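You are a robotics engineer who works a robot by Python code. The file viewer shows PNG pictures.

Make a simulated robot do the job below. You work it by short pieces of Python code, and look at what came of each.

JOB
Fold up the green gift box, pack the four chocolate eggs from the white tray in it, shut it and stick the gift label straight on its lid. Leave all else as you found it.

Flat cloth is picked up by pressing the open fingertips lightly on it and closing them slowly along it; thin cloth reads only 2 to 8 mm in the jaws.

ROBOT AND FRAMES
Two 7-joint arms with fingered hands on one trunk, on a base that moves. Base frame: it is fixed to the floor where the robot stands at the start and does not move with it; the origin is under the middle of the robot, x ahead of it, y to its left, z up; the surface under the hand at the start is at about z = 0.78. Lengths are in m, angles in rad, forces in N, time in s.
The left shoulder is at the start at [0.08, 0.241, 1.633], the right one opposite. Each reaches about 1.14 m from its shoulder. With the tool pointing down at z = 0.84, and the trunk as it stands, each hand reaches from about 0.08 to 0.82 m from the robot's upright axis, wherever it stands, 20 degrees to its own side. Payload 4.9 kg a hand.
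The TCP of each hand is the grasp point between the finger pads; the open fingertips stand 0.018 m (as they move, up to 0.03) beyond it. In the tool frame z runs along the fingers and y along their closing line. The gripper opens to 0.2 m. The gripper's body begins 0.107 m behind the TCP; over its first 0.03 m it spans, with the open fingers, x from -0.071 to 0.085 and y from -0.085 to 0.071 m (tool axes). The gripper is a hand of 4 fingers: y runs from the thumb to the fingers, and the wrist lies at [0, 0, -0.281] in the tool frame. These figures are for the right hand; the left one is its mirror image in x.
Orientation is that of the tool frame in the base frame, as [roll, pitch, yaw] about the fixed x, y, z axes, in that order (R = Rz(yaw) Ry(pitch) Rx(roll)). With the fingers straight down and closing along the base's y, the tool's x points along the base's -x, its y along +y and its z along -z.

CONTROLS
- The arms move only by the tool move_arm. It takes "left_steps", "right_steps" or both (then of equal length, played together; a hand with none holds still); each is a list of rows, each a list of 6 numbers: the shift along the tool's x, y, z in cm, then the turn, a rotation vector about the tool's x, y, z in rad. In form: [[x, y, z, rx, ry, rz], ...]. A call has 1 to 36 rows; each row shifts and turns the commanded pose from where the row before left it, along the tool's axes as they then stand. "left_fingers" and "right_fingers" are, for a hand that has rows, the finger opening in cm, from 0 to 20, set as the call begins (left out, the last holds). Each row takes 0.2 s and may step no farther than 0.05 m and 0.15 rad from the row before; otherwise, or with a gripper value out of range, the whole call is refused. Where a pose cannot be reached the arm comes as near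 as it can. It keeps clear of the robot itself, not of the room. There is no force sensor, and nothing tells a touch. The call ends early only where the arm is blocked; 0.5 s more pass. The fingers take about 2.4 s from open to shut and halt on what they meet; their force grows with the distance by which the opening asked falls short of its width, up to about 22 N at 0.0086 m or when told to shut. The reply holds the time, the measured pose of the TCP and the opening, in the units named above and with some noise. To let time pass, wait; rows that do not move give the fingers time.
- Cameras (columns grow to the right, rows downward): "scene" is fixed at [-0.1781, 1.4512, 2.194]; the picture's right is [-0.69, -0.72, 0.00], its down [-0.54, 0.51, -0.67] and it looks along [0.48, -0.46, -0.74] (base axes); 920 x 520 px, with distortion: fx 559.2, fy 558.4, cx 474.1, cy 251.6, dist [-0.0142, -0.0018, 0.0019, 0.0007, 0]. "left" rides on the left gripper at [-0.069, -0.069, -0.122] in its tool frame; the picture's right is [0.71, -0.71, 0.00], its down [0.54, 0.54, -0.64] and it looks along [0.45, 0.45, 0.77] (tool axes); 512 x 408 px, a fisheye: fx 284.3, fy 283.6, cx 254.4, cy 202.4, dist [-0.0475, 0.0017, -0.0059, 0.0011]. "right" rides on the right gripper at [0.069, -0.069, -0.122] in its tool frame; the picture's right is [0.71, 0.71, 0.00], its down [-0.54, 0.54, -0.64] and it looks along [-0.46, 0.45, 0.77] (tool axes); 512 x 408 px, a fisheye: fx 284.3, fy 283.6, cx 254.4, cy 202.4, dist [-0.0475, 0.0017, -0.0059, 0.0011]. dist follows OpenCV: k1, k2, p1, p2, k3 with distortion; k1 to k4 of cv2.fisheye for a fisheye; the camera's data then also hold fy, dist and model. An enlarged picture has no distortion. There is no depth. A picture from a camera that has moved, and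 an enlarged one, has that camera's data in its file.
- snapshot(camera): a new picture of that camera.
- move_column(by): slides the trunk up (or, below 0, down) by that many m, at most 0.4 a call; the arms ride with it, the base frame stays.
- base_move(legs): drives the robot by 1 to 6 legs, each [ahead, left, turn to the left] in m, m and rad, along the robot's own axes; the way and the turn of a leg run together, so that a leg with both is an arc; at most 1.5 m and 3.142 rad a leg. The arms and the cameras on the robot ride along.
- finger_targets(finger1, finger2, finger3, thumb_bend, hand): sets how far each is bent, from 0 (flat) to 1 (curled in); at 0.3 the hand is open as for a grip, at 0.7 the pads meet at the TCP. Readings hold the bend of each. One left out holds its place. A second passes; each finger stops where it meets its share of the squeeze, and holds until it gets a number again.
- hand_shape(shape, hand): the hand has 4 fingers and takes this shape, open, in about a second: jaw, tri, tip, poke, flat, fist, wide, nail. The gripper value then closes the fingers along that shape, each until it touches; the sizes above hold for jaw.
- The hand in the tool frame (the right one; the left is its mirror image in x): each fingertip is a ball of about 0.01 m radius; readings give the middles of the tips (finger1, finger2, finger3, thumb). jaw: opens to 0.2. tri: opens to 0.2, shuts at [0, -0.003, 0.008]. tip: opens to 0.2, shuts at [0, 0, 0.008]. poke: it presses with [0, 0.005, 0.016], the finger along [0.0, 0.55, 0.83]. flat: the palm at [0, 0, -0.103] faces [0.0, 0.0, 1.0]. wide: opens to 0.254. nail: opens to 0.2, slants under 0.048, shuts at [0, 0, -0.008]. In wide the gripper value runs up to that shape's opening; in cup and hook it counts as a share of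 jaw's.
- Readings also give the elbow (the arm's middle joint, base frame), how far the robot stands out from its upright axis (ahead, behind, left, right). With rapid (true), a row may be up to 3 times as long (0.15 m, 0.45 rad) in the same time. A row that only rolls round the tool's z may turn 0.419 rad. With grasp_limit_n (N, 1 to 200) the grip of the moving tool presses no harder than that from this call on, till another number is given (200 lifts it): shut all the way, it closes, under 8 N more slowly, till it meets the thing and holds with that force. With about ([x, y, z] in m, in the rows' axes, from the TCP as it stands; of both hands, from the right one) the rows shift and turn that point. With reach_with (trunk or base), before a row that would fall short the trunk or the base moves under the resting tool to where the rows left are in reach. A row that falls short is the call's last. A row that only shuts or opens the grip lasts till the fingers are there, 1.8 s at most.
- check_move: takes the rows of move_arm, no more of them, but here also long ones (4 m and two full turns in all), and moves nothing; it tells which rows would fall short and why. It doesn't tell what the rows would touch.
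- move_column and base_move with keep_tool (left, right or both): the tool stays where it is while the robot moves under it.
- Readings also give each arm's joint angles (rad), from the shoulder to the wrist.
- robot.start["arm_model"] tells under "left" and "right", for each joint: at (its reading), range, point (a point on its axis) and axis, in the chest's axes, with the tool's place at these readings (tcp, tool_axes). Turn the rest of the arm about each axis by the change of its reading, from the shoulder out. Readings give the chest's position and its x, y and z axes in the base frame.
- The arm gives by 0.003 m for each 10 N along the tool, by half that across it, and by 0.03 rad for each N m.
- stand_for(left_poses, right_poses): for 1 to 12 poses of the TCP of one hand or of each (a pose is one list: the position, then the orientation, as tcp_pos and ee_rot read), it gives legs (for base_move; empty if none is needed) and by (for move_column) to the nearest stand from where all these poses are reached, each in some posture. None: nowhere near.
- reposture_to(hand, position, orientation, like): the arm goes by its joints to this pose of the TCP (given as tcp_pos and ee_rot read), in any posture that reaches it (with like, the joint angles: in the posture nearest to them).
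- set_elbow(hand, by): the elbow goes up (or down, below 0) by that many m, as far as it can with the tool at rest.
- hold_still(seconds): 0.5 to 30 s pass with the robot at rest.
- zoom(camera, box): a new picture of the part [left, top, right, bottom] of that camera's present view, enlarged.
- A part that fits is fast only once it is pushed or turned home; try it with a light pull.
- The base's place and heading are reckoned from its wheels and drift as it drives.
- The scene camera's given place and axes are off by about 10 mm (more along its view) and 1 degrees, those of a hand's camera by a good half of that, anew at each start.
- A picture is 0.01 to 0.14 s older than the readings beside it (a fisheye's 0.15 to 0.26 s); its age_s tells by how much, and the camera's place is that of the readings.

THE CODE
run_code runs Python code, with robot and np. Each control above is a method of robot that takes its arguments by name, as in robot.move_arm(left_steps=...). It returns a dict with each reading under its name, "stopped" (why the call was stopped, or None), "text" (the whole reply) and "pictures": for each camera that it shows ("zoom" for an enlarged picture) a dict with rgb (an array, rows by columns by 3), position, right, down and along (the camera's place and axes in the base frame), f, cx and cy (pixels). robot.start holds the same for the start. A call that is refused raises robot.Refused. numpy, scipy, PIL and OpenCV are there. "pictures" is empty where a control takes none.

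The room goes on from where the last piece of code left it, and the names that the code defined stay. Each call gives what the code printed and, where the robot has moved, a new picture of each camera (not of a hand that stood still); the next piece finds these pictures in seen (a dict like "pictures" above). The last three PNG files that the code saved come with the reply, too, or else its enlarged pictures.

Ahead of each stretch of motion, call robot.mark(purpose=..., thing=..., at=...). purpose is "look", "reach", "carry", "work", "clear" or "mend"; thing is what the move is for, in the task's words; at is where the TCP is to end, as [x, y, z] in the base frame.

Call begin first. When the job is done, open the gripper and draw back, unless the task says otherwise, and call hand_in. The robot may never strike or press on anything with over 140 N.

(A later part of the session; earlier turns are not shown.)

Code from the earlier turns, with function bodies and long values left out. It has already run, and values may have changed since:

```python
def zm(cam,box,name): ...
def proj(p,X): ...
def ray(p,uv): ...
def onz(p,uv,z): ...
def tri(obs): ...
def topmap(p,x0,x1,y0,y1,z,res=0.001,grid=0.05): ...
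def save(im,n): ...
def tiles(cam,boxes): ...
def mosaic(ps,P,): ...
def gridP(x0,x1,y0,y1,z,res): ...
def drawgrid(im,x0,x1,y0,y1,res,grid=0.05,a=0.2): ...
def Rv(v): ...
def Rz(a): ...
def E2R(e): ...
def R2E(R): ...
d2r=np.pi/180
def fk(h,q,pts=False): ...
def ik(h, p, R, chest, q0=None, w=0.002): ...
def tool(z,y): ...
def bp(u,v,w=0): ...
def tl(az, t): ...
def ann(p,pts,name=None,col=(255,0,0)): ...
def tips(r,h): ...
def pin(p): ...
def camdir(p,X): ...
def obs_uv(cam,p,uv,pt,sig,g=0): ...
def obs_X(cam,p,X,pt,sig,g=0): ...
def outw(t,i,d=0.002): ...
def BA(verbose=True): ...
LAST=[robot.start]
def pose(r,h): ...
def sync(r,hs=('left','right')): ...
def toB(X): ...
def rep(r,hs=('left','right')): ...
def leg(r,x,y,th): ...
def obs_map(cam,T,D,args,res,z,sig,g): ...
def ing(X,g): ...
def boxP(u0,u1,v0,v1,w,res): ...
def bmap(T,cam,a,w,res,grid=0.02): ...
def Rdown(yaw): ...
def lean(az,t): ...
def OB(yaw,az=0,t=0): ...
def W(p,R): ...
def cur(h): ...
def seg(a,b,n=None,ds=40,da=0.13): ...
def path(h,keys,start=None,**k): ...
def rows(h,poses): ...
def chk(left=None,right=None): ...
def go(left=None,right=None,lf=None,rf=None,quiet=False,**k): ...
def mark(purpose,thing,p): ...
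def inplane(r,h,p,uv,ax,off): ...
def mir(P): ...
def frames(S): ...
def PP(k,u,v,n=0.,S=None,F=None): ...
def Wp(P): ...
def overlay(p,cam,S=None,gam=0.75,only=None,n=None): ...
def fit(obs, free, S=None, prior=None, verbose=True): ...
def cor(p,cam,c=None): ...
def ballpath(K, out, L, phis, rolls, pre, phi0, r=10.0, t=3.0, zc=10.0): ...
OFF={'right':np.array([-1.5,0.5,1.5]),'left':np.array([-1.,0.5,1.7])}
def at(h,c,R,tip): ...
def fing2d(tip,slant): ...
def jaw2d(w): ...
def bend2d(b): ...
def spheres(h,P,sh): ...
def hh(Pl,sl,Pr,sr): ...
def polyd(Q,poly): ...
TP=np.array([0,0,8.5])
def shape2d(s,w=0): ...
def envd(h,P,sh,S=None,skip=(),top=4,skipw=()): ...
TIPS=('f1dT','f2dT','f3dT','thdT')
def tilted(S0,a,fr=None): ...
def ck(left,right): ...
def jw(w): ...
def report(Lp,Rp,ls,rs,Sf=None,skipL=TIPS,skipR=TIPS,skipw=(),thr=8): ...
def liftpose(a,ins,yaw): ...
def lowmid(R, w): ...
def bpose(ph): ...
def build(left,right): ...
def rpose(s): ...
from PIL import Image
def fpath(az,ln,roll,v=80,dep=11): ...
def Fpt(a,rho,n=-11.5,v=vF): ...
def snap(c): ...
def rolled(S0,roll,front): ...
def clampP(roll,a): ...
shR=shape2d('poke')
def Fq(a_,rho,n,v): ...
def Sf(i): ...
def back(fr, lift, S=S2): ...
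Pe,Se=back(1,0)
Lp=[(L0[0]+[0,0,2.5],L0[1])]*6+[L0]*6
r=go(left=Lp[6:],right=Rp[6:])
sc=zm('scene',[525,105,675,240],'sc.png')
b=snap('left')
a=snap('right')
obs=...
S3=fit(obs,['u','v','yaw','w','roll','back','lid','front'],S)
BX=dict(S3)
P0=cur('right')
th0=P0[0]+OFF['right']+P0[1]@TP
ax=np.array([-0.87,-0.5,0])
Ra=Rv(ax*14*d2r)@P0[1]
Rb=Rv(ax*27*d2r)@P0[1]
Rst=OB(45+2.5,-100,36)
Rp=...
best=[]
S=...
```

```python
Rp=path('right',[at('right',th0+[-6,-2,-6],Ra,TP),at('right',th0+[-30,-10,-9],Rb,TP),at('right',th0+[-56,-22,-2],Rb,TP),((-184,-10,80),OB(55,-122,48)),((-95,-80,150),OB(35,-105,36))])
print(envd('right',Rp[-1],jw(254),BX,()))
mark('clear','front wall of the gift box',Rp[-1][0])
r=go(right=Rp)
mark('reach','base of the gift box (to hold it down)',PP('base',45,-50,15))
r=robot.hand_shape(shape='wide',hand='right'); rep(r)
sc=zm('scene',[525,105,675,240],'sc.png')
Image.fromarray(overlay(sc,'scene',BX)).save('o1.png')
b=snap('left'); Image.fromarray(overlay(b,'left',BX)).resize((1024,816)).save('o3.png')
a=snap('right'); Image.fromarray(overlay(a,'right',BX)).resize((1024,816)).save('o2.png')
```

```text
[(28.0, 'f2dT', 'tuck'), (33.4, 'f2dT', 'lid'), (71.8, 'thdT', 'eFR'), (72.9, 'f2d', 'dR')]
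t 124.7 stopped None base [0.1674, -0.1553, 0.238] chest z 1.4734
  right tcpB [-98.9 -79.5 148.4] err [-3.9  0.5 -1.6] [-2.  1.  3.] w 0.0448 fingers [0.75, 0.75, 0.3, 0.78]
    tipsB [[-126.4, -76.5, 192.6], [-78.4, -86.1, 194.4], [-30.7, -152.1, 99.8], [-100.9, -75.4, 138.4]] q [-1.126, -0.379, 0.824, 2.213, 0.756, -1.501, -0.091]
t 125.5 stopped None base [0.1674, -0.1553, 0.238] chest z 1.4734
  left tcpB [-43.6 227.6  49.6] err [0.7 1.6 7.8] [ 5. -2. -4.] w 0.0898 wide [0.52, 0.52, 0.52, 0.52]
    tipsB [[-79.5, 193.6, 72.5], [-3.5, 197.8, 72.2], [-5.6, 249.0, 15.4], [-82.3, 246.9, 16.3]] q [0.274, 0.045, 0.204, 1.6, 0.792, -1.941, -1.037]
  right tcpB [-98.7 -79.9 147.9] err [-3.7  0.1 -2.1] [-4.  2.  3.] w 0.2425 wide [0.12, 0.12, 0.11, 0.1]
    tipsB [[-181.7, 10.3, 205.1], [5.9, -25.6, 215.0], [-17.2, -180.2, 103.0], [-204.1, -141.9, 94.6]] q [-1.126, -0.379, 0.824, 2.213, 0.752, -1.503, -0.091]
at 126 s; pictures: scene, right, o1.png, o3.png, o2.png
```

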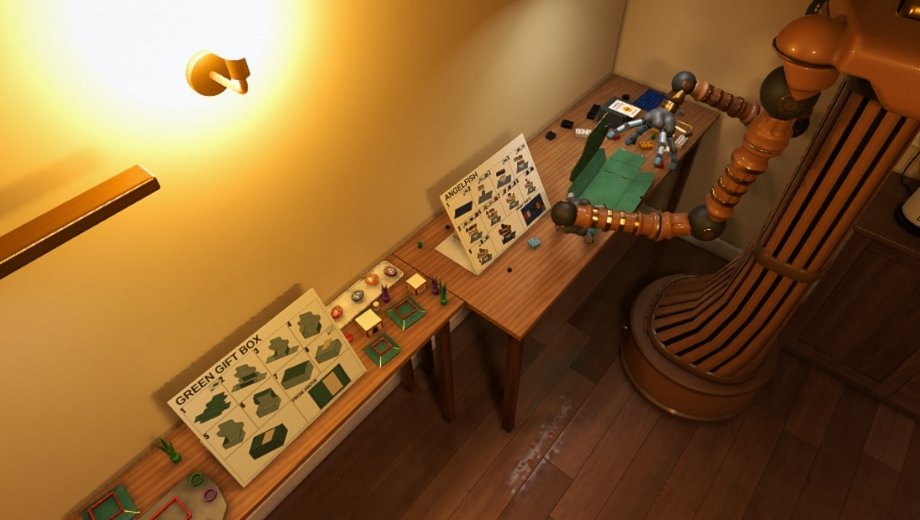

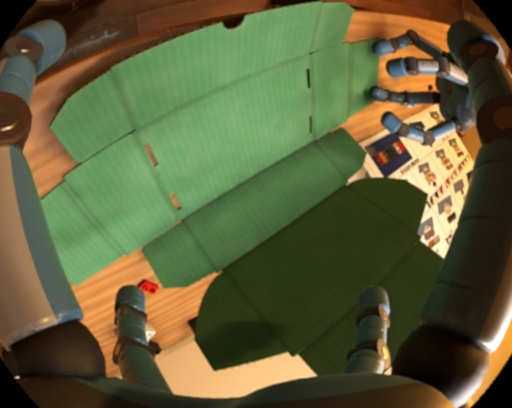

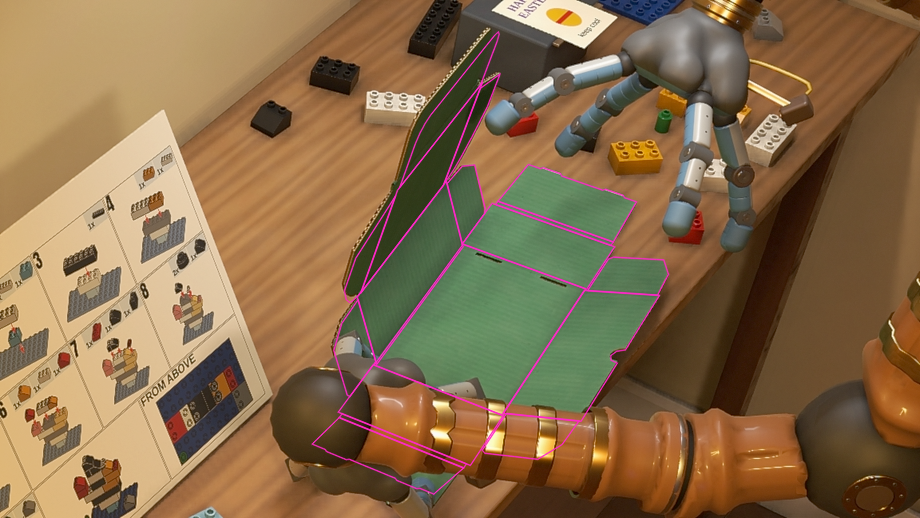

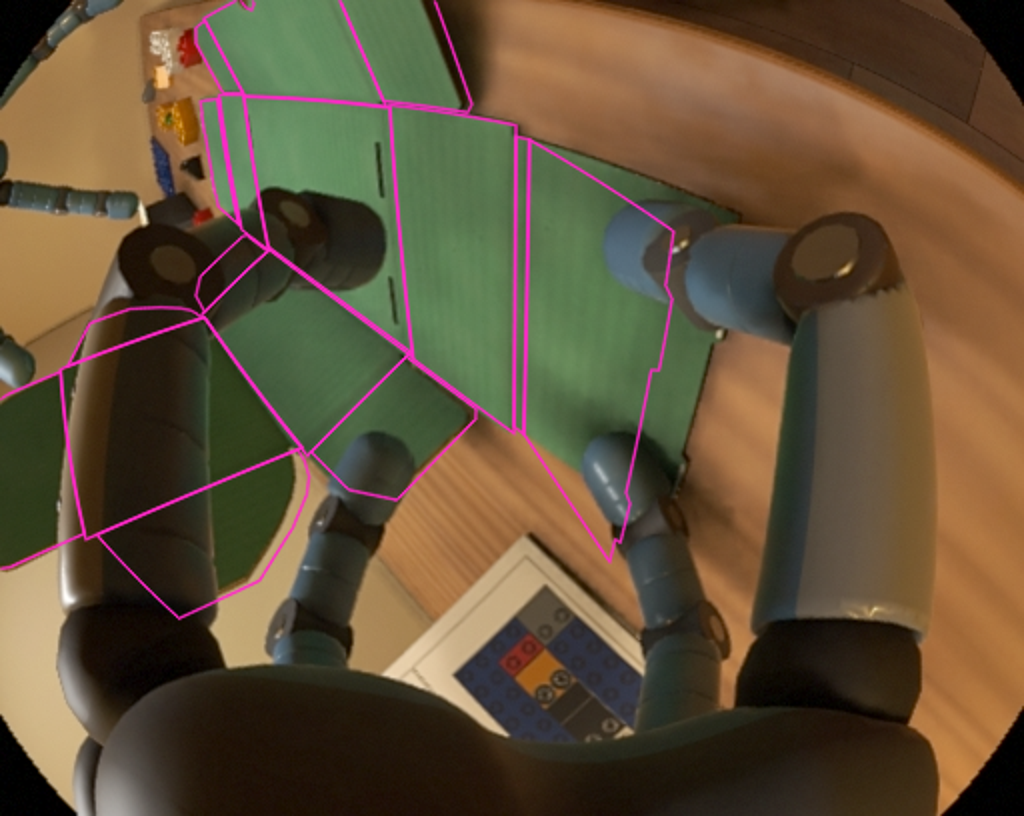

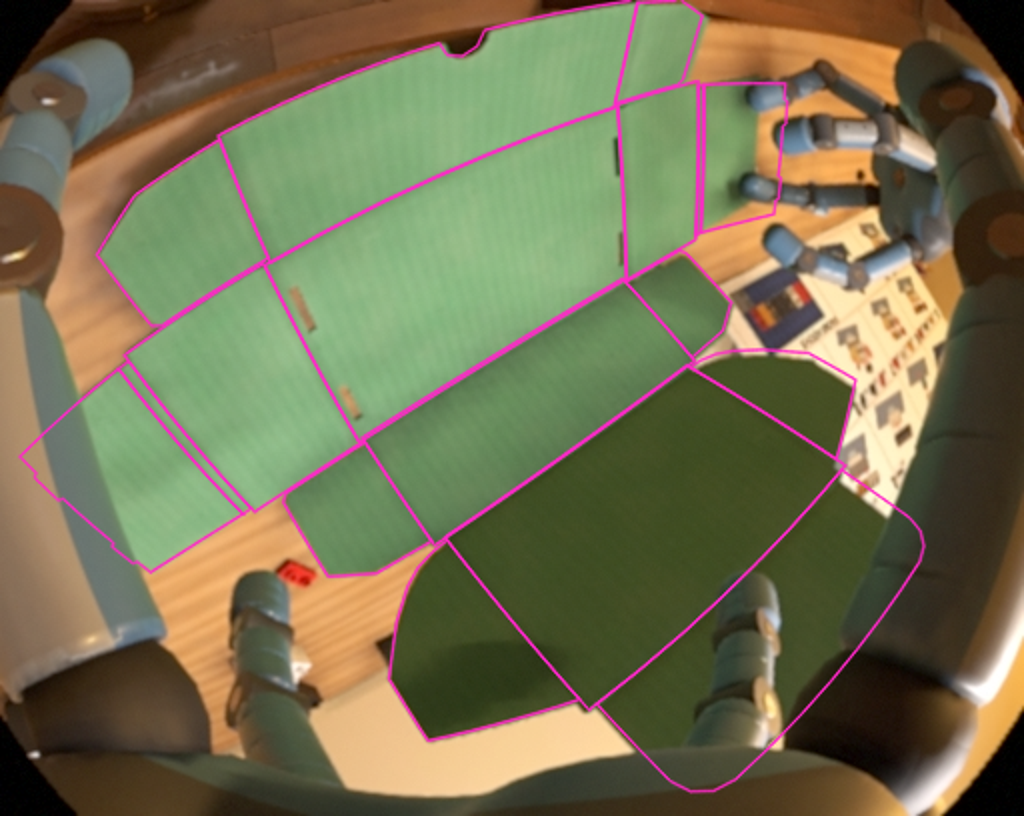

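```python
YB=BX['yaw']
def holdP(u0,v0,az,ln,dep=0,w_=0,roll=0):
    R=OB(45+YB+(az+90)+roll,az+YB,ln); return at('right',PP('base',u0,v0,12.5-dep),R,lowmid(R,w_))
res=[]
for az in (-100,-110,-120):
  for ln in (26,32,38,44):
   for u0 in (36,42,48):
    for v0 in (-50,-35):
        P=holdP(u0,v0,az,ln); dF=1e3
        for a_ in (60,90,110,122,133):
            S=dict(BX); S['front']=a_; E=envd('right',P,jw(0),S,TIPS,25); dF=min([dF]+[e[0] for e in E if e[2] in('front','eFR')])
        dB=min(e[0] for e in E if e[2] in('back','eBR')); dL=min(e[0] for e in E if e[2] in('lid','dR','tuck'))
        res.append((min(dF,dB+4,dL+10),dF,dB,dL,az,ln,u0,v0))
res.sort(key=lambda x:-x[0])
for x in res[:10]: print(x)
```

```text
(-3.5999999999999996, -0.1, -3.8, -13.6, -100, 38, 42, -50)
(-3.5999999999999996, -2.9, -3.8, -13.6, -100, 38, 42, -35)
(-3.8, -3.8, -2.6, -8.9, -110, 26, 42, -50)
(-3.8, -3.8, -2.6, -8.9, -110, 26, 42, -35)
(-3.8, -3.8, -6.4, -9.4, -110, 32, 48, -50)
(-3.8, -3.8, -6.4, -9.4, -110, 32, 48, -35)
(-4.1, -2.4, 3.4, -14.1, -100, 26, 36, -50)
(-4.1, -2.4, 3.4, -14.1, -100, 26, 36, -35)
(-4.3, -4.3, -4.8, -10.4, -100, 44, 42, -50)
(-4.4, -4.4, -4.7, -4.2, -110, 38, 48, -50)
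at 126 s; pictures: none, as the robot has not moved
```

```python
HP=lambda dep: holdP(43,-48,-100,36,dep)
Ph=HP(5); Rh=Ph[1]
Rp=path('right',[((-70,-78,128),Rh,6),((-35,-70,85),Rh,5),(HP(0)[0]+[-12,-5,28],Rh,3),(HP(0)[0]+[-2,0,5],Rh,2),(Ph[0],Rh,2)])
n=len(Rp); L0=cur('left')
RLp=OB(-62,140,54)
Lp=[L0]*n+path('left',[(L0[0]+[-3,8,35],L0[1],1),((-110,235,100),OB(-50,112,50)),((-185,185,80),OB(-58,132,54))])
wR=lambda i: max(0,245-83*0.2*(i-0.5))
report(Lp,Rp,jw(90),lambda i:jw(wR(i)),skipR=(),thr=6,skipw=('iL',))
t=ck(Lp,Rp); print(t, envd('left',Lp[-1],shape2d('poke'),BX,()))
```

```text
0 [('L', -3.0, 'f3dT', 'table')]
1 [('L', -3.0, 'f3dT', 'table')]
2 [('L', -3.0, 'f3dT', 'table')]
3 [('L', -3.0, 'f3dT', 'table')]
4 [('L', -3.0, 'f3dT', 'table')]
5 [('L', -3.0, 'f3dT', 'table')]
6 [('L', -3.0, 'f3dT', 'table')]
7 [('L', -3.0, 'f3dT', 'table')]
8 [('L', -3.0, 'f3dT', 'table')]
9 [('L', -3.0, 'f3dT', 'table')]
10 [('L', -3.0, 'f3dT', 'table')]
11 [('L', -3.0, 'f3dT', 'table')]
12 [('L', -3.0, 'f3dT', 'table'), ('R', 0.2, 'f2p', 'lid'), ('R', 5.9, 'palm', 'dR')]
13 [('L', -3.0, 'f3dT', 'table'), ('R', -7.7, 'f2p', 'lid'), ('R', -7.4, 'palm', 'dR'), ('R', 5.6, 'f3p', 'eBR')]
14 [('L', -3.0, 'f3dT', 'table'), ('R', -10.9, 'palm', 'dR'), ('R', -4.8, 'f2p', 'lid'), ('R', 1.5, 'f3p', 'eBR')]
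15 [('L', -3.0, 'f3dT', 'table'), ('R', -14.4, 'palm', 'dR'), ('R', -6.7, 'f2p', 'lid'), ('R', -2.0, 'f3m', 'back')]
16 [('L', -3.0, 'f3dT', 'table'), ('R', -14.7, 'palm', 'dR'), ('R', -7.0, 'f2p', 'lid'), ('R', -3.5, 'f3m', 'back')]
17 [('L', -3.0, 'f3dT', 'table'), ('R', -15.0, 'palm', 'dR'), ('R', -7.3, 'f2p', 'lid'), ('R', -6.4, 'f3m', 'back')]
18 [('R', -15.0, 'palm', 'dR'), ('R', -7.3, 'f2p', 'lid'), ('R', -6.4, 'f3m', 'back')]
19 [('R', -15.0, 'palm', 'dR'), ('R', -7.3, 'f2p', 'lid'), ('R', -6.4, 'f3m', 'back')]
20 [('R', -15.0, 'palm', 'dR'), ('R', -7.3, 'f2p', 'lid'), ('R', -6.4, 'f3m', 'back')]
21 [('R', -15.0, 'palm', 'dR'), ('R', -7.3, 'f2p', 'lid'), ('R', -6.4, 'f3m', 'back')]
22 [('R', -15.0, 'palm', 'dR'), ('R', -7.3, 'f2p', 'lid'), ('R', -6.4, 'f3m', 'back')]
23 [('R', -15.0, 'palm', 'dR'), ('R', -7.3, 'f2p', 'lid'), ('R', -6.4, 'f3m', 'back')]
24 [('R', -15.0, 'palm', 'dR'), ('R', -7.3, 'f2p', 'lid'), ('R', -6.4, 'f3m', 'back')]
25 [('R', -15.0, 'palm', 'dR'), ('R', -7.3, 'f2p', 'lid'), ('R', -6.4, 'f3m', 'back')]
rows 26
every row is in reach [(49.9, 'thdT', 'eFL'), (72.6, 'thdT', 'table'), (84.6, 'f3m', 'iL'), (84.6, 'thdT', 'front')]
at 126 s; pictures: scene
```

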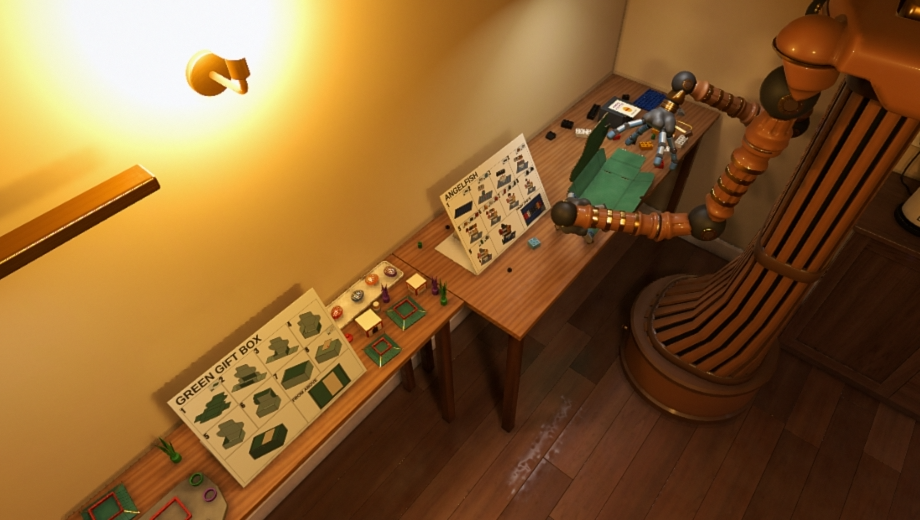

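```python
r=go(left=Lp,right=Rp,rf=0)
mark('reach','front wall of the gift box',PP('front',-135,70,-12))
r=robot.hand_shape(shape='poke',hand='left'); rep(r)
sc=zm('scene',[525,105,675,240],'sc.png')
Image.fromarray(overlay(sc,'scene',BX)).save('o1.png')
b=snap('left'); Image.fromarray(overlay(b,'left',BX)).resize((1024,816)).save('o3.png')
a=snap('right'); Image.fromarray(overlay(a,'right',BX)).resize((1024,816)).save('o2.png')
```

```text
t 129.7 stopped stopped in row 18 (right hand): the arm was blocked; the commanded pose is now the measured one base [0.1678, -0.155, 0.238] chest z 1.4712
  left tcpB [-40.9 229.8  49.2] err [144.1  44.8 -30.8] [-183.  724.  -50.] w 0.0907 wide [0.52, 0.52, 0.52, 0.51]
    tipsB [[-76.8, 195.8, 72.4], [-0.7, 199.7, 71.3], [-5.0, 252.3, 13.9], [-81.1, 249.2, 15.6]] q [0.272, 0.051, 0.202, 1.606, 0.791, -1.95, -1.025]
  right tcpB [ 18.6 -53.5  51.9] err [-2.7 -5.8 33.1] [-122.   94.  -71.] w 0.151 wide [0.41, 0.42, 0.45, 0.36]
    tipsB [[-26.2, 12.2, 76.9], [85.6, -13.5, 67.8], [58.1, -103.3, 16.9], [-64.2, -95.7, 15.9]] q [-1.124, 0.136, 1.075, 1.723, 0.375, -1.705, -0.438]
t: 129.7
left_tcp_pos: [0.6108, 0.2101, 0.8282]
left_ee_rot: [2.489, 0.555, 0.869]
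left_grip_width: 0.0907
left_shape: wide
left_bend: [0.52, 0.52, 0.52, 0.51]
left_fingertips: [[-0.0539, 0.0009, 0.0084], [0.0005, 0.0542, 0.0083], [0.0545, -0.0021, 0.0082], [0.0001, -0.0554, 0.0073]]
left_joint angles: [0.272, 0.051, 0.202, 1.606, 0.791, -1.95, -1.025]
left_elbow: [0.238, 0.1383, 1.0283]
right_tcp_pos: [0.7331, -0.0523, 0.8309]
right_ee_rot: [2.831, -0.394, 2.423]
right_grip_width: 0.151
right_shape: wide
right_bend: [0.41, 0.42, 0.45, 0.36]
right_fingertips: [[0.083, -0.0004, 0.0077], [0.0, 0
t 131.4 stopped None base [0.1674, -0.1553, 0.238] chest z 1.4733
  left tcpB [-42.  228.5  47.4] err [-1.1 -1.3 -1.8] [ -5. -16.   0.] w 0.0 poke [0.75, 0.75, 0.75, 0.81]
    tipsB [[-65.6, 240.8, 90.5], [-19.8, 239.6, 87.7], [-20.3, 272.6, 55.1], [-36.7, 222.6, 47.1]] q [0.274, 0.044, 0.204, 1.6, 0.794, -1.937, -1.047]
  right tcpB [ 16.  -54.4  53.4] err [-2.6 -0.8  1.5] [ 32. -15.  20.] w 0.1232 wide [0.51, 0.51, 0.54, 0.37]
    tipsB [[-16.4, -8.2, 70.3], [62.5, -23.8, 63.7], [43.9, -86.7, 26.5], [-65.4, -97.0, 16.1]] q [-1.124, 0.122, 1.082, 1.723, 0.422, -1.691, -0.463]
at 133 s; pictures: scene, right, left, o1.png, o3.png, o2.png
```

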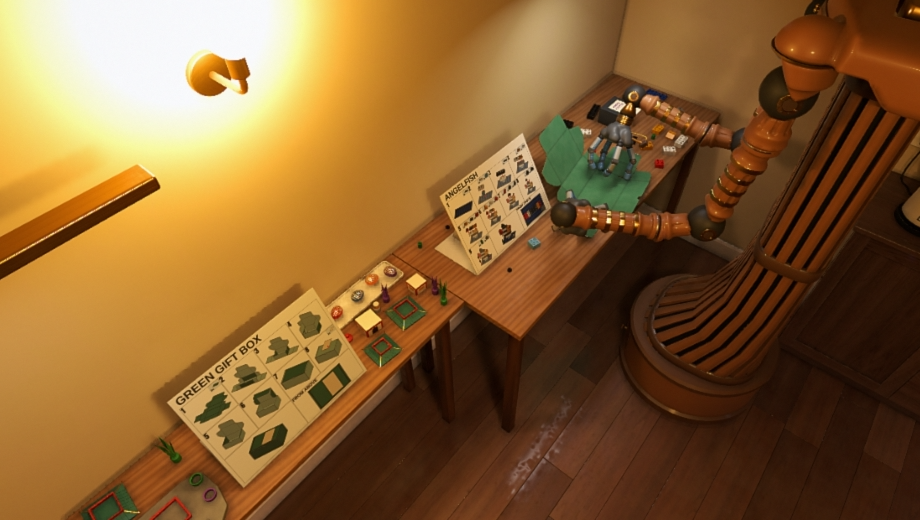

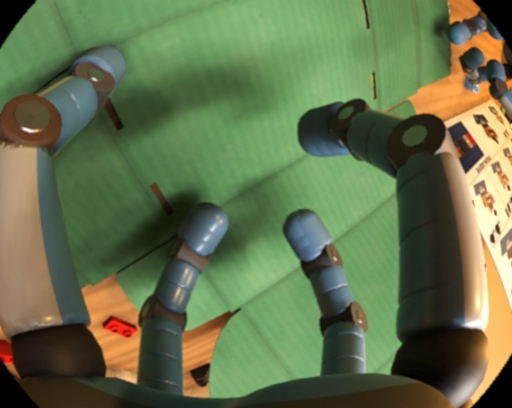

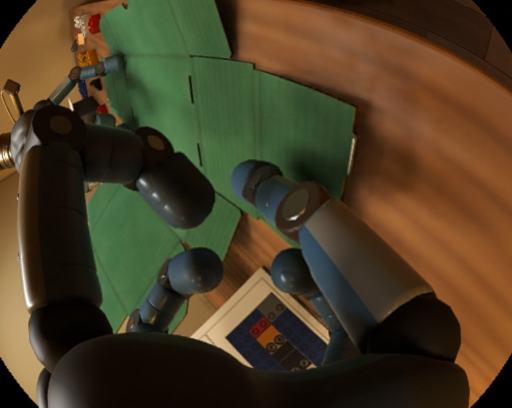

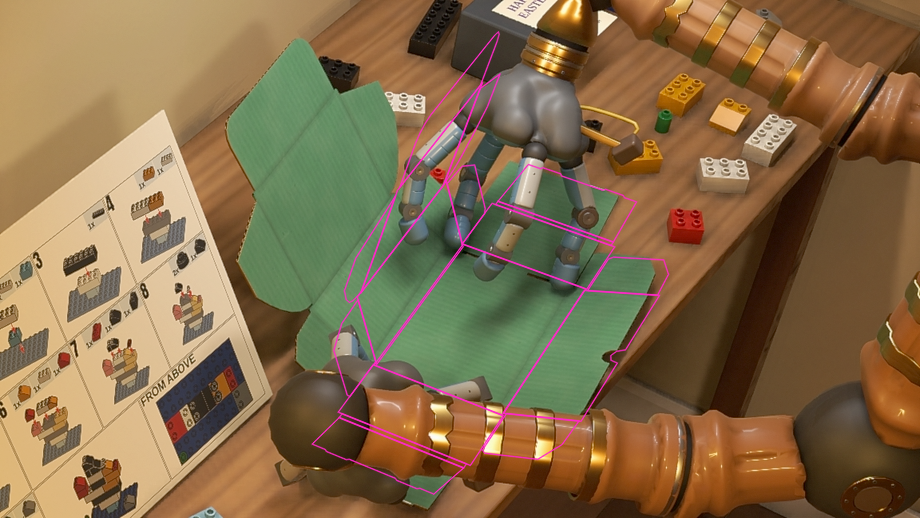

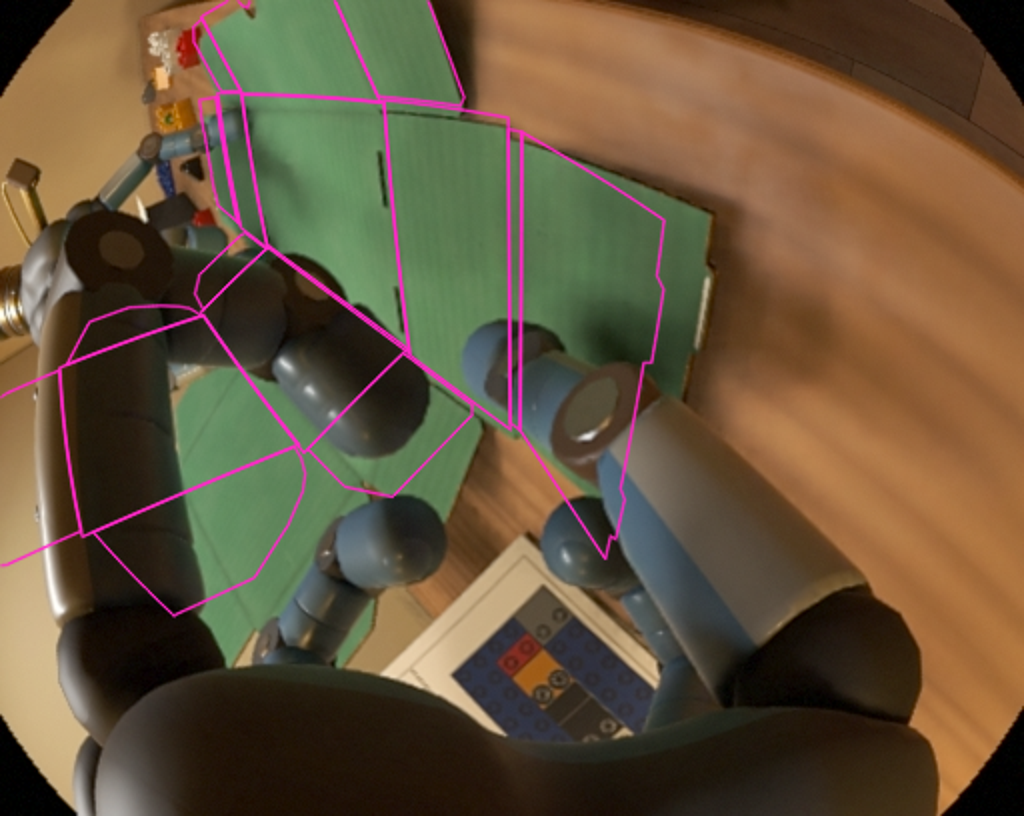

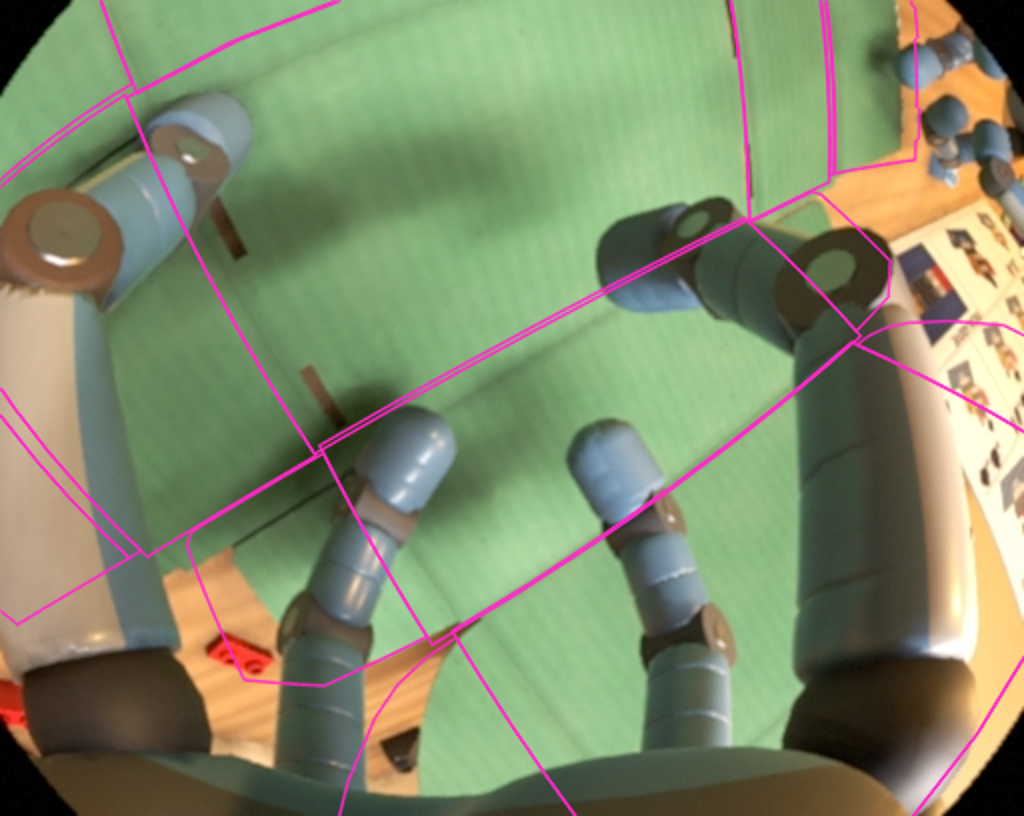

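```python
class Stop(Exception): pass
def G(**k):
    r=go(**k)
    if r['stopped']: raise Stop(r['stopped'])
    return r
R0=cur('right'); L0=cur('left'); print(R0[0],L0[0])
Rup=OB(45+YB-25,-115+YB,36)
Rp=path('right',[(R0[0]+[-4,0,22],R0[1],2),((-12,-52,92),Rup,5)])
Lp=path('left',[(L0[0]+[-10,8,25],L0[1],1),((-115,225,90),OB(-50,112,50)),((-190,175,70),OB(-58,132,54))])
print(ck(Lp,Rp),len(Lp),len(Rp))
mark('mend','base of the gift box (to hold it down)',Rp[-1][0])
r=G(left=Lp,right=Rp,rf=0)
sc=zm('scene',[525,105,675,240],'sc.png')
b=snap('left'); Image.fromarray(overlay(b,'left',BX)).resize((1024,816)).save('o3.png')
a=snap('right'); Image.fromarray(overlay(a,'right',BX)).resize((1024,816)).save('o2.png')
```

```text
[ 18.56372286 -53.54139336  51.9       ] [-40.89133242 229.78906106  49.2       ]
every row is in reach 8 7
t 138.1 stopped None base [0.1674, -0.1553, 0.238] chest z 1.4743
  left tcpB [-192.3  174.1   66.8] err [-2.3 -0.9 -3.2] [ -1. -11.   1.] w 0.0 poke [0.75, 0.75, 0.75, 0.82]
    tipsB [[-240.7, 177.9, 84.0], [-204.2, 178.7, 116.7], [-185.9, 217.1, 94.0], [-188.1, 170.1, 61.6]] q [0.15, -0.668, 0.25, 2.105, 1.107, -1.203, -1.634]
  right tcpB [-17.4 -54.5  91.7] err [-5.4 -2.5 -0.3] [ 36. -26.  14.] w 0.0211 wide [0.69, 0.68, 0.7, 0.6]
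    tipsB [[-20.5, -41.1, 86.9], [-5.5, -46.1, 87.4], [-15.3, -56.2, 79.2], [-46.1, -59.4, 69.2]] q [-1.229, -0.246, 0.93, 1.96, 0.686, -1.333, -0.045]
at 139 s; pictures: scene, right, left, sc.png, o3.png, o2.png
```

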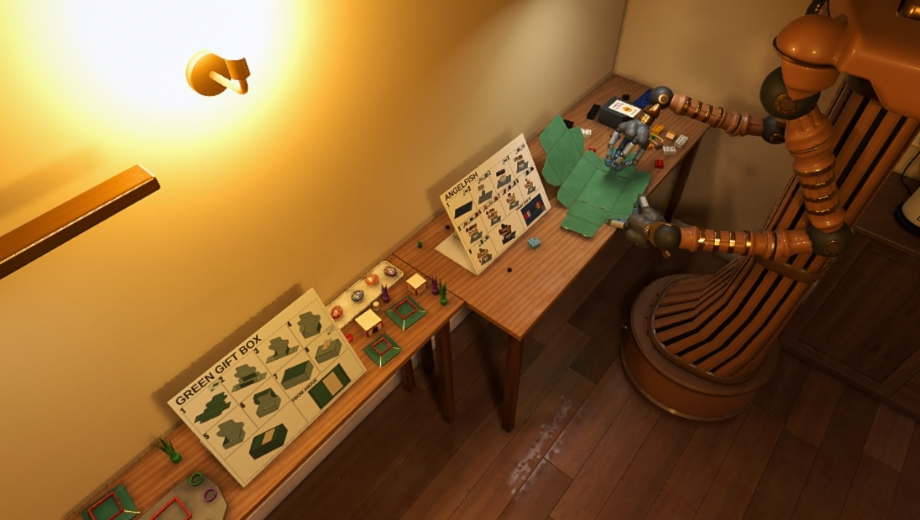

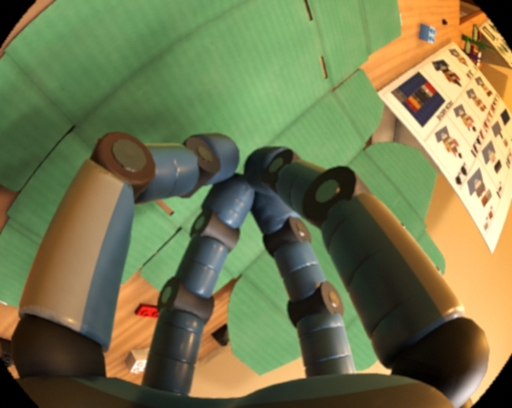

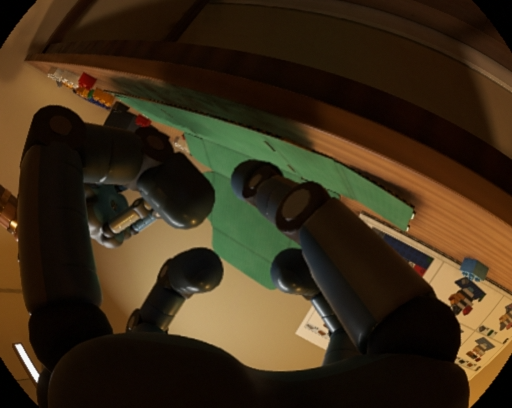

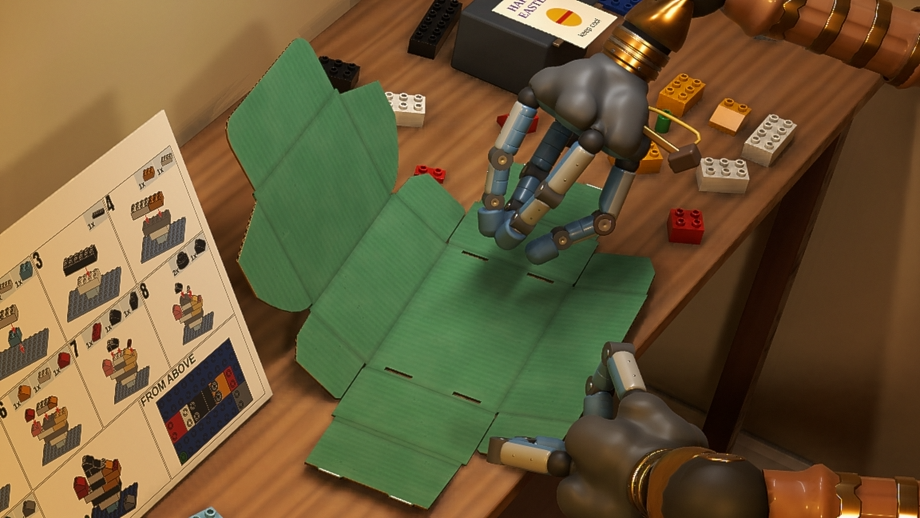

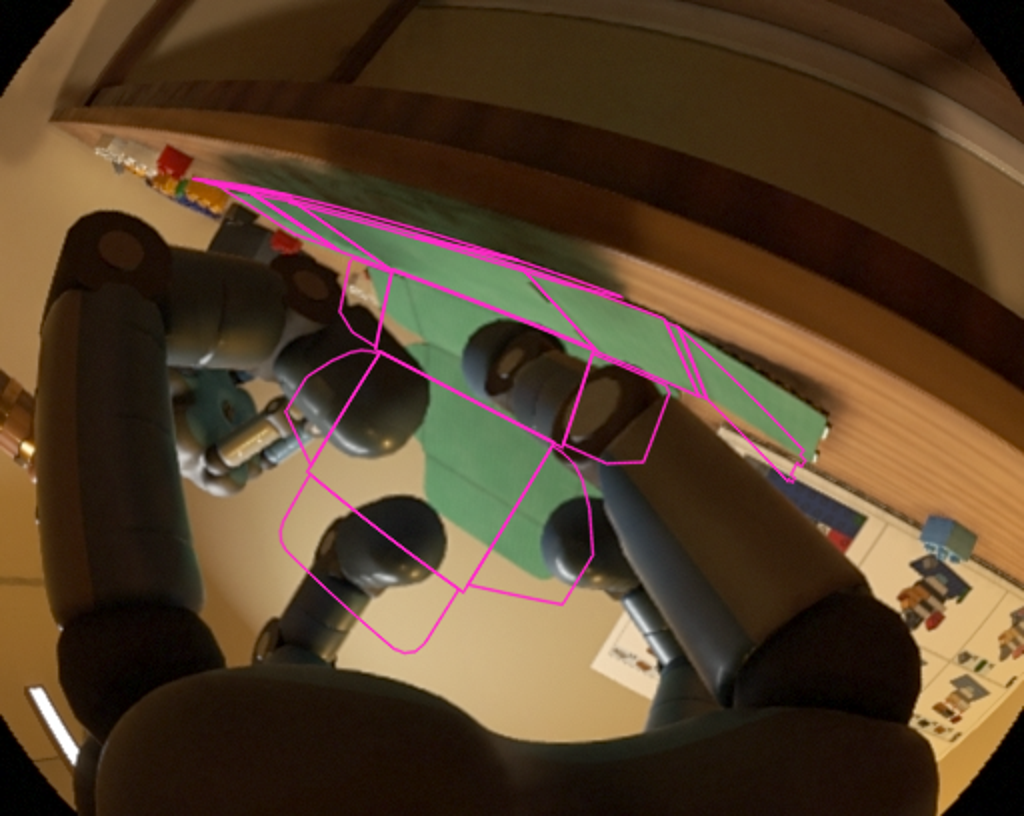

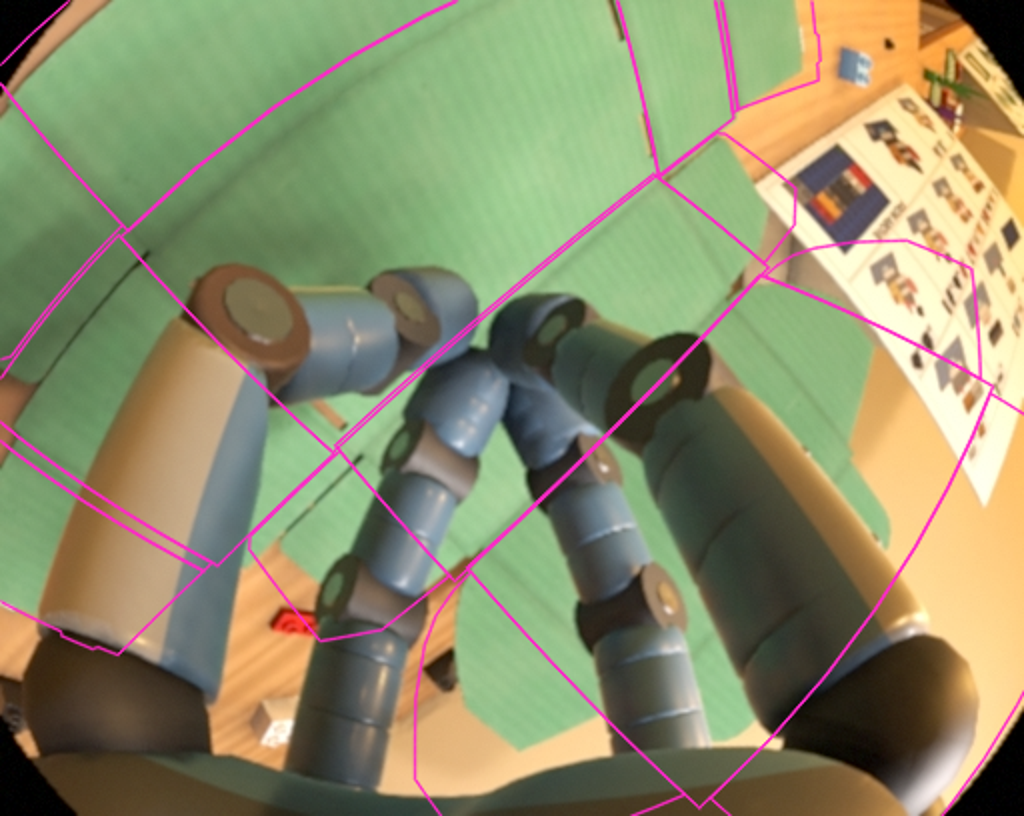

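```python
r=LAST[0]; sync(r); OFF['right']=np.zeros(3); OFF['left']=np.zeros(3)
obs=[('scene',sc,(475,256),'base',(35,-102,1.5)),('scene',sc,(540,277),'base',(-35,-102,1.5)),('scene',sc,(398,372),'base',(35,102,1.5)),('scene',sc,(466,397),'base',(-35,102,1.5)),
('scene',sc,(306,461),'iL',(60.5,269,1.5)),('scene',sc,(429,508),'iL',(-60.5,269,1.5)),('scene',sc,(333,413),'oL',(67.5,186.5,1.5)),('scene',sc,(466,464),'oL',(-67.5,186.5,1.5)),
('scene',sc,(296,361),'eBL',(126,167,0)),('scene',sc,(429,174),'eBR',(126,-167,0)),('scene',sc,(378,83),'dR',(243,-166.5,0)),('scene',sc,(650,259),'eFR',(-126,-167,0)),
('right',a,(148/2,254/2),'base',(-68,-107,1.5)),('right',a,(362/2,457/2),'base',(68,-107,1.5)),('right',a,(648/2,134/2),'base',(35,102,1.5)),('right',a,(520/2,748/2),'dR',(243,-166.5,0))]
S=dict(BX); S.update(back=25,iL=7)
S4=fit(obs,['u','v','yaw','back','lid','front','iL'],S)
Image.fromarray(overlay(sc,'scene',S4)).save('o1.png')
Image.fromarray(overlay(a,'right',S4)).resize((1024,816)).save('o2.png')
Image.fromarray(overlay(b,'left',S4,gam=0.5)).resize((1024,816)).save('o3.png')
```

```text
{'u': -18.2, 'v': 2.4, 'yaw': 4.5, 'back': 30.9, 'lid': 25.6, 'front': 15.6, 'iL': 8.9} res [0.3 1.  1.4 1.4 0.6 0.5 1.3 0.7 0.7 1.2 2.4 0.6 0.7 0.8 0.4 1.6]
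at 139 s; pictures: o1.png, o2.png, o3.png
```

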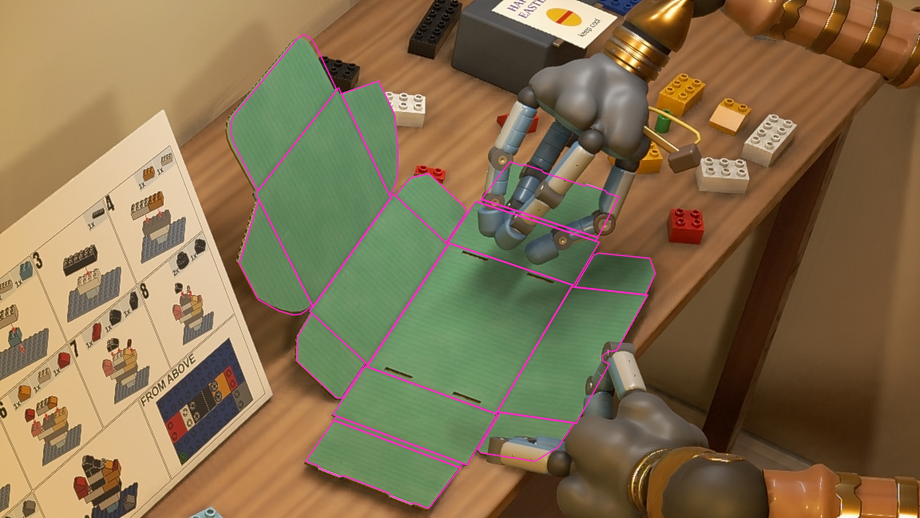

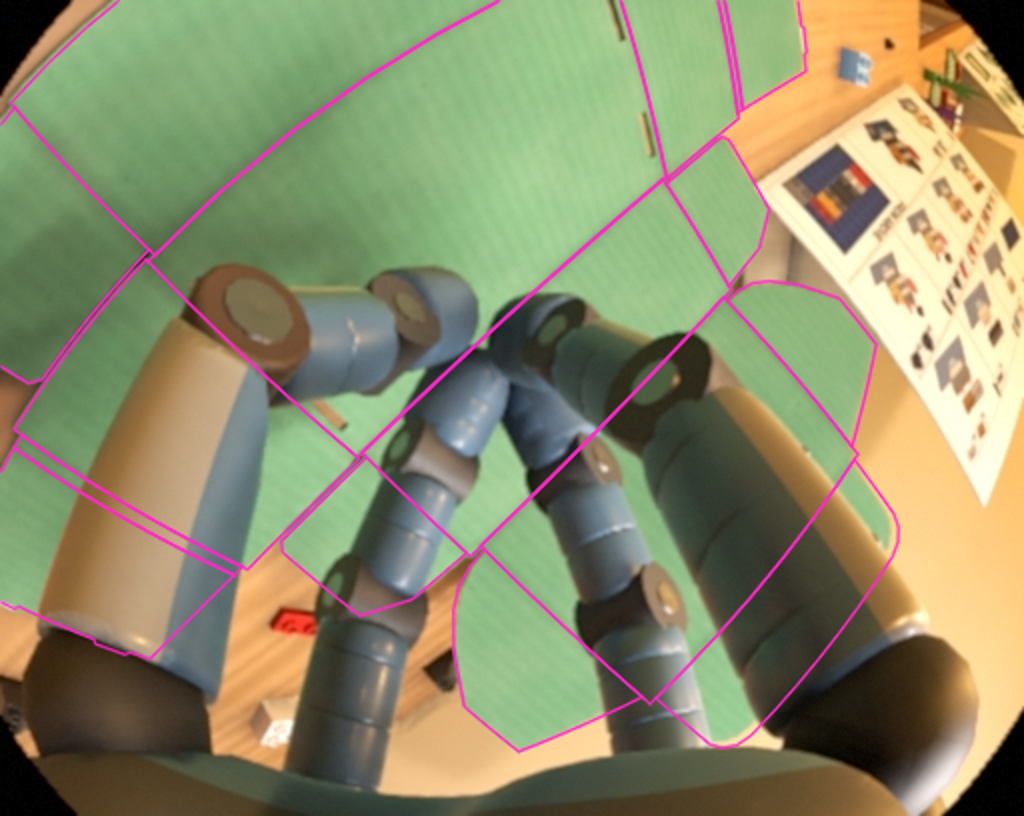

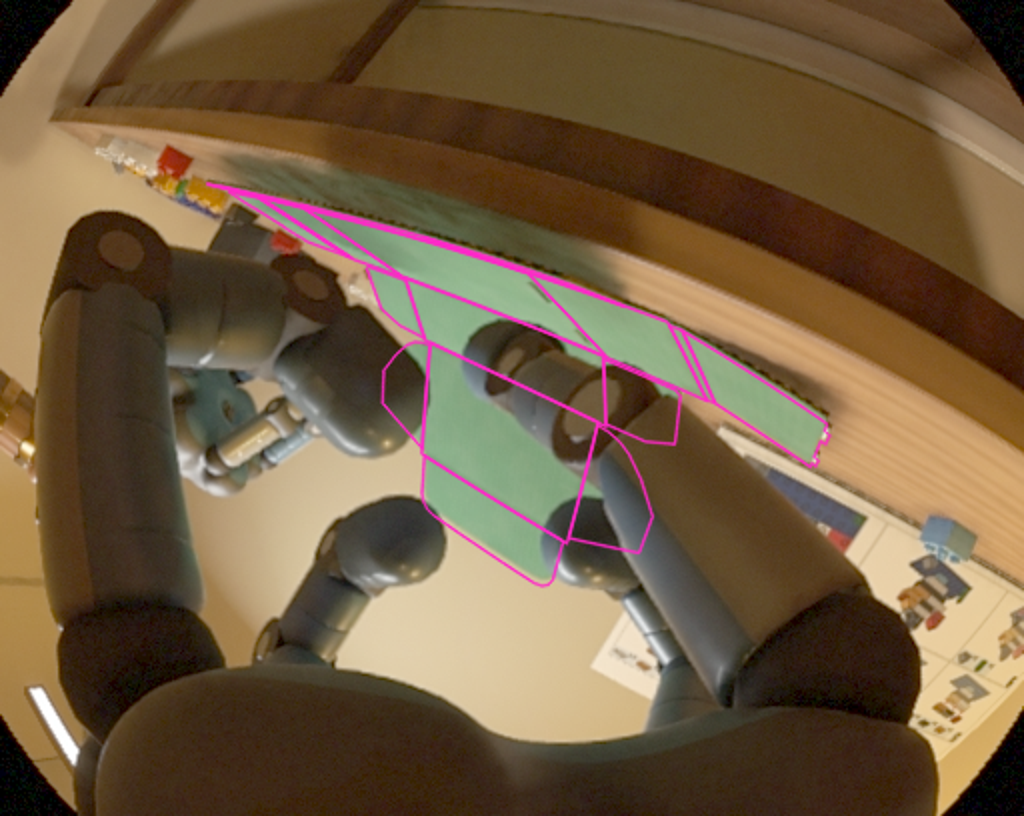

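```python
BX=dict(S4); YB=BX['yaw']
HP=lambda dep: holdP(46,-48,-92,36,dep)
Ph=HP(5); Rh=Ph[1]
Rp=path('right',[(HP(0)[0]+[-8,-3,30],Rh,3),(HP(0)[0]+[0,0,6],Rh,2),(Ph[0],Rh,2)])
def Fq(a_,rho,n,v): S=dict(BX); S['front']=a_; return PP('front',-66.5-rho,v,n,S=S)
RLp=OB(-60,142,52)
e0=Fq(15.6,77,0,68); print(e0)
Lp=path('left',[((-205,115,35),RLp,3),at('left',[e0[0]-18,e0[1]+10,6],RLp,TP)+(4,)])
report(Lp,Rp,shape2d('poke'),jw(0),skipL=(),thr=8)
print(ck(Lp,Rp))
angs=[15.6,22,32,45,58,71,84,97,109,119,127,133]
LpF=[at('left',[e0[0]-2,e0[1]+2,8.5],RLp,TP)]+[at('left',Fq(a_,np.interp(a_,[22,40,133],[69,62,58]),-12+np.interp(a_,[22,60,133],[0,3,5]),68),RLp,TP) for a_ in angs[1:]]
def Sf(i): S=dict(BX); S['front']=angs[i]; return S
report(LpF,[Ph],shape2d('poke'),jw(0),Sf,skipL=(),thr=6,skipw=('base',))
print(hh(LpF[-1],shape2d('poke'),Ph,jw(0)), ck(Lp+LpF,Rp))
```

```text
[-163.78890774   59.07056278   22.20682619]
4 [('R', 7.3, 'thd', 'base'), ('R', 7.6, 'f3m', 'back')]
5 [('R', 1.8, 'thd', 'base'), ('R', 2.9, 'f3m', 'back'), ('R', 4.0, 'thdT', 'table')]
6 [('R', -3.7, 'thd', 'base'), ('R', -1.8, 'f3m', 'back'), ('R', -1.5, 'thdT', 'table')]
rows 7
every row is in reach
0 [('L', 1.1, 'thd', 'front'), ('L', 3.4, 'thdT', 'table'), ('R', -1.8, 'f3m', 'back'), ('R', -1.5, 'thdT', 'table')]
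1 [('L', -0.6, 'thd', 'front'), ('R', -1.8, 'f3m', 'back'), ('R', -1.5, 'thdT', 'table')]
2 [('L', -0.8, 'thdT', 'front'), ('R', -1.8, 'f3m', 'back'), ('R', -1.5, 'thdT', 'table')]
3 [('L', -1.8, 'thdT', 'front'), ('R', -1.8, 'f3m', 'back'), ('R', -1.5, 'thdT', 'table')]
4 [('L', -2.8, 'thdT', 'front'), ('R', -1.8, 'f3m', 'back'), ('R', -1.5, 'thdT', 'table')]
5 [('L', -3.3, 'thdT', 'front'), ('R', -1.8, 'f3m', 'back'), ('R', -1.5, 'thdT', 'table')]
6 [('L', -3.7, 'thdT', 'front'), ('R', -1.8, 'f3m', 'back'), ('R', -1.5, 'thdT', 'table')]
7 [('L', -4.0, 'thdT', 'front'), ('R', -1.8, 'f3m', 'back'), ('R', -1.5, 'thdT', 'table')]
8 [('L', -4.3, 'thdT', 'front'), ('R', -1.8, 'f3m', 'back'), ('R', -1.5, 'thdT', 'table')]
9 [('L', -4.6, 'thdT', 'front'), ('R', -1.8, 'f3m', 'back'), ('R', -1.5, 'thdT', 'table')]
10 [('L', -4.8, 'thdT', 'front'), ('R', -1.8, 'f3m', 'back'), ('R', -1.5, 'thdT', 'table')]
11 [('L', -5.0, 'thdT', 'front'), ('R', -1.8, 'f3m', 'back'), ('R', -1.5, 'thdT', 'table')]
rows 12
(92.1, 'f2m', 'f1p') every row is in reach
at 139 s; pictures: scene
```

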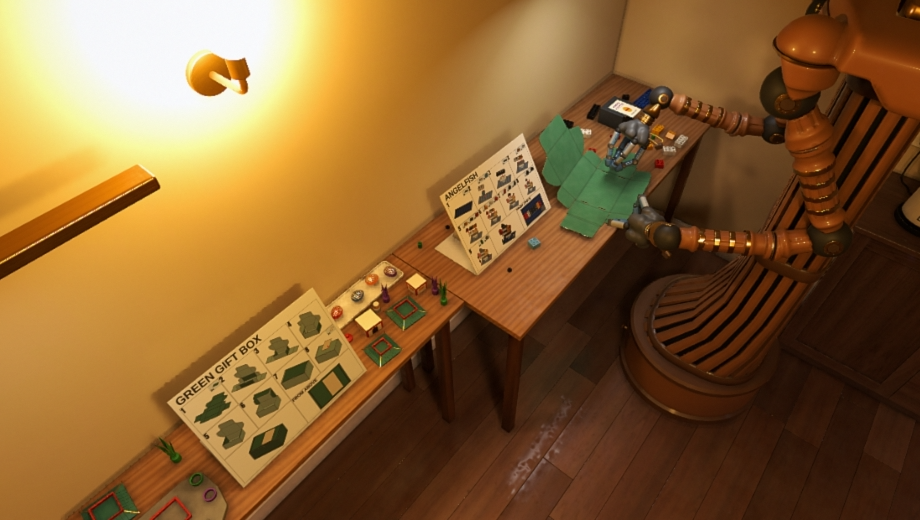

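```python
for az in (-90,-78,-66):
  for ln in (24,32):
   for u0 in (22,28,34):
        P=holdP(u0,-40,az,ln,3); dF=1e3
        for a_ in (110,122,133):
            S=dict(BX); S['front']=a_; E=envd('right',P,jw(0),S,TIPS,25); dF=min([dF]+[e[0] for e in E if e[2] in('front','eFR')])
        dB=min(e[0] for e in E if e[2] in('back','eBR')); dL=min(e[0] for e in E if e[2] in('lid','dR','tuck'))
        print(az,ln,u0,dF,dB,dL, ck(None,path('right',[P]))[:60] if dF>-3 and dB>0 else '')
```

```text
-90 24 22 -8.9 17.0 63.3 
-90 24 28 -4.5 13.0 57.3 
-90 24 34 0.4 9.5 51.4 every row is in reach
-90 32 22 -13.5 14.9 62.5 
-90 32 28 -8.3 10.5 56.7 
-90 32 34 -2.3 7.1 50.8 every row is in reach
-78 24 22 -7.1 14.2 54.2 
-78 24 28 -1.9 10.8 48.3 every row is in reach
-78 24 34 3.9 7.7 42.4 every row is in reach
-78 32 22 -4.8 11.5 50.5 
-78 32 28 0.2 7.8 44.6 every row is in reach
-78 32 34 5.8 4.8 38.8 every row is in reach
-66 24 22 -8.2 12.4 46.0 
-66 24 28 -3.3 9.2 40.5 
-66 24 34 2.4 6.2 35.2 every row is in reach
-66 32 22 -4.9 9.4 40.3 
-66 32 28 0.1 6.1 34.9 every row is in reach
-66 32 34 5.7 3.1 29.2 every row is in reach
at 139 s; pictures: scene
```

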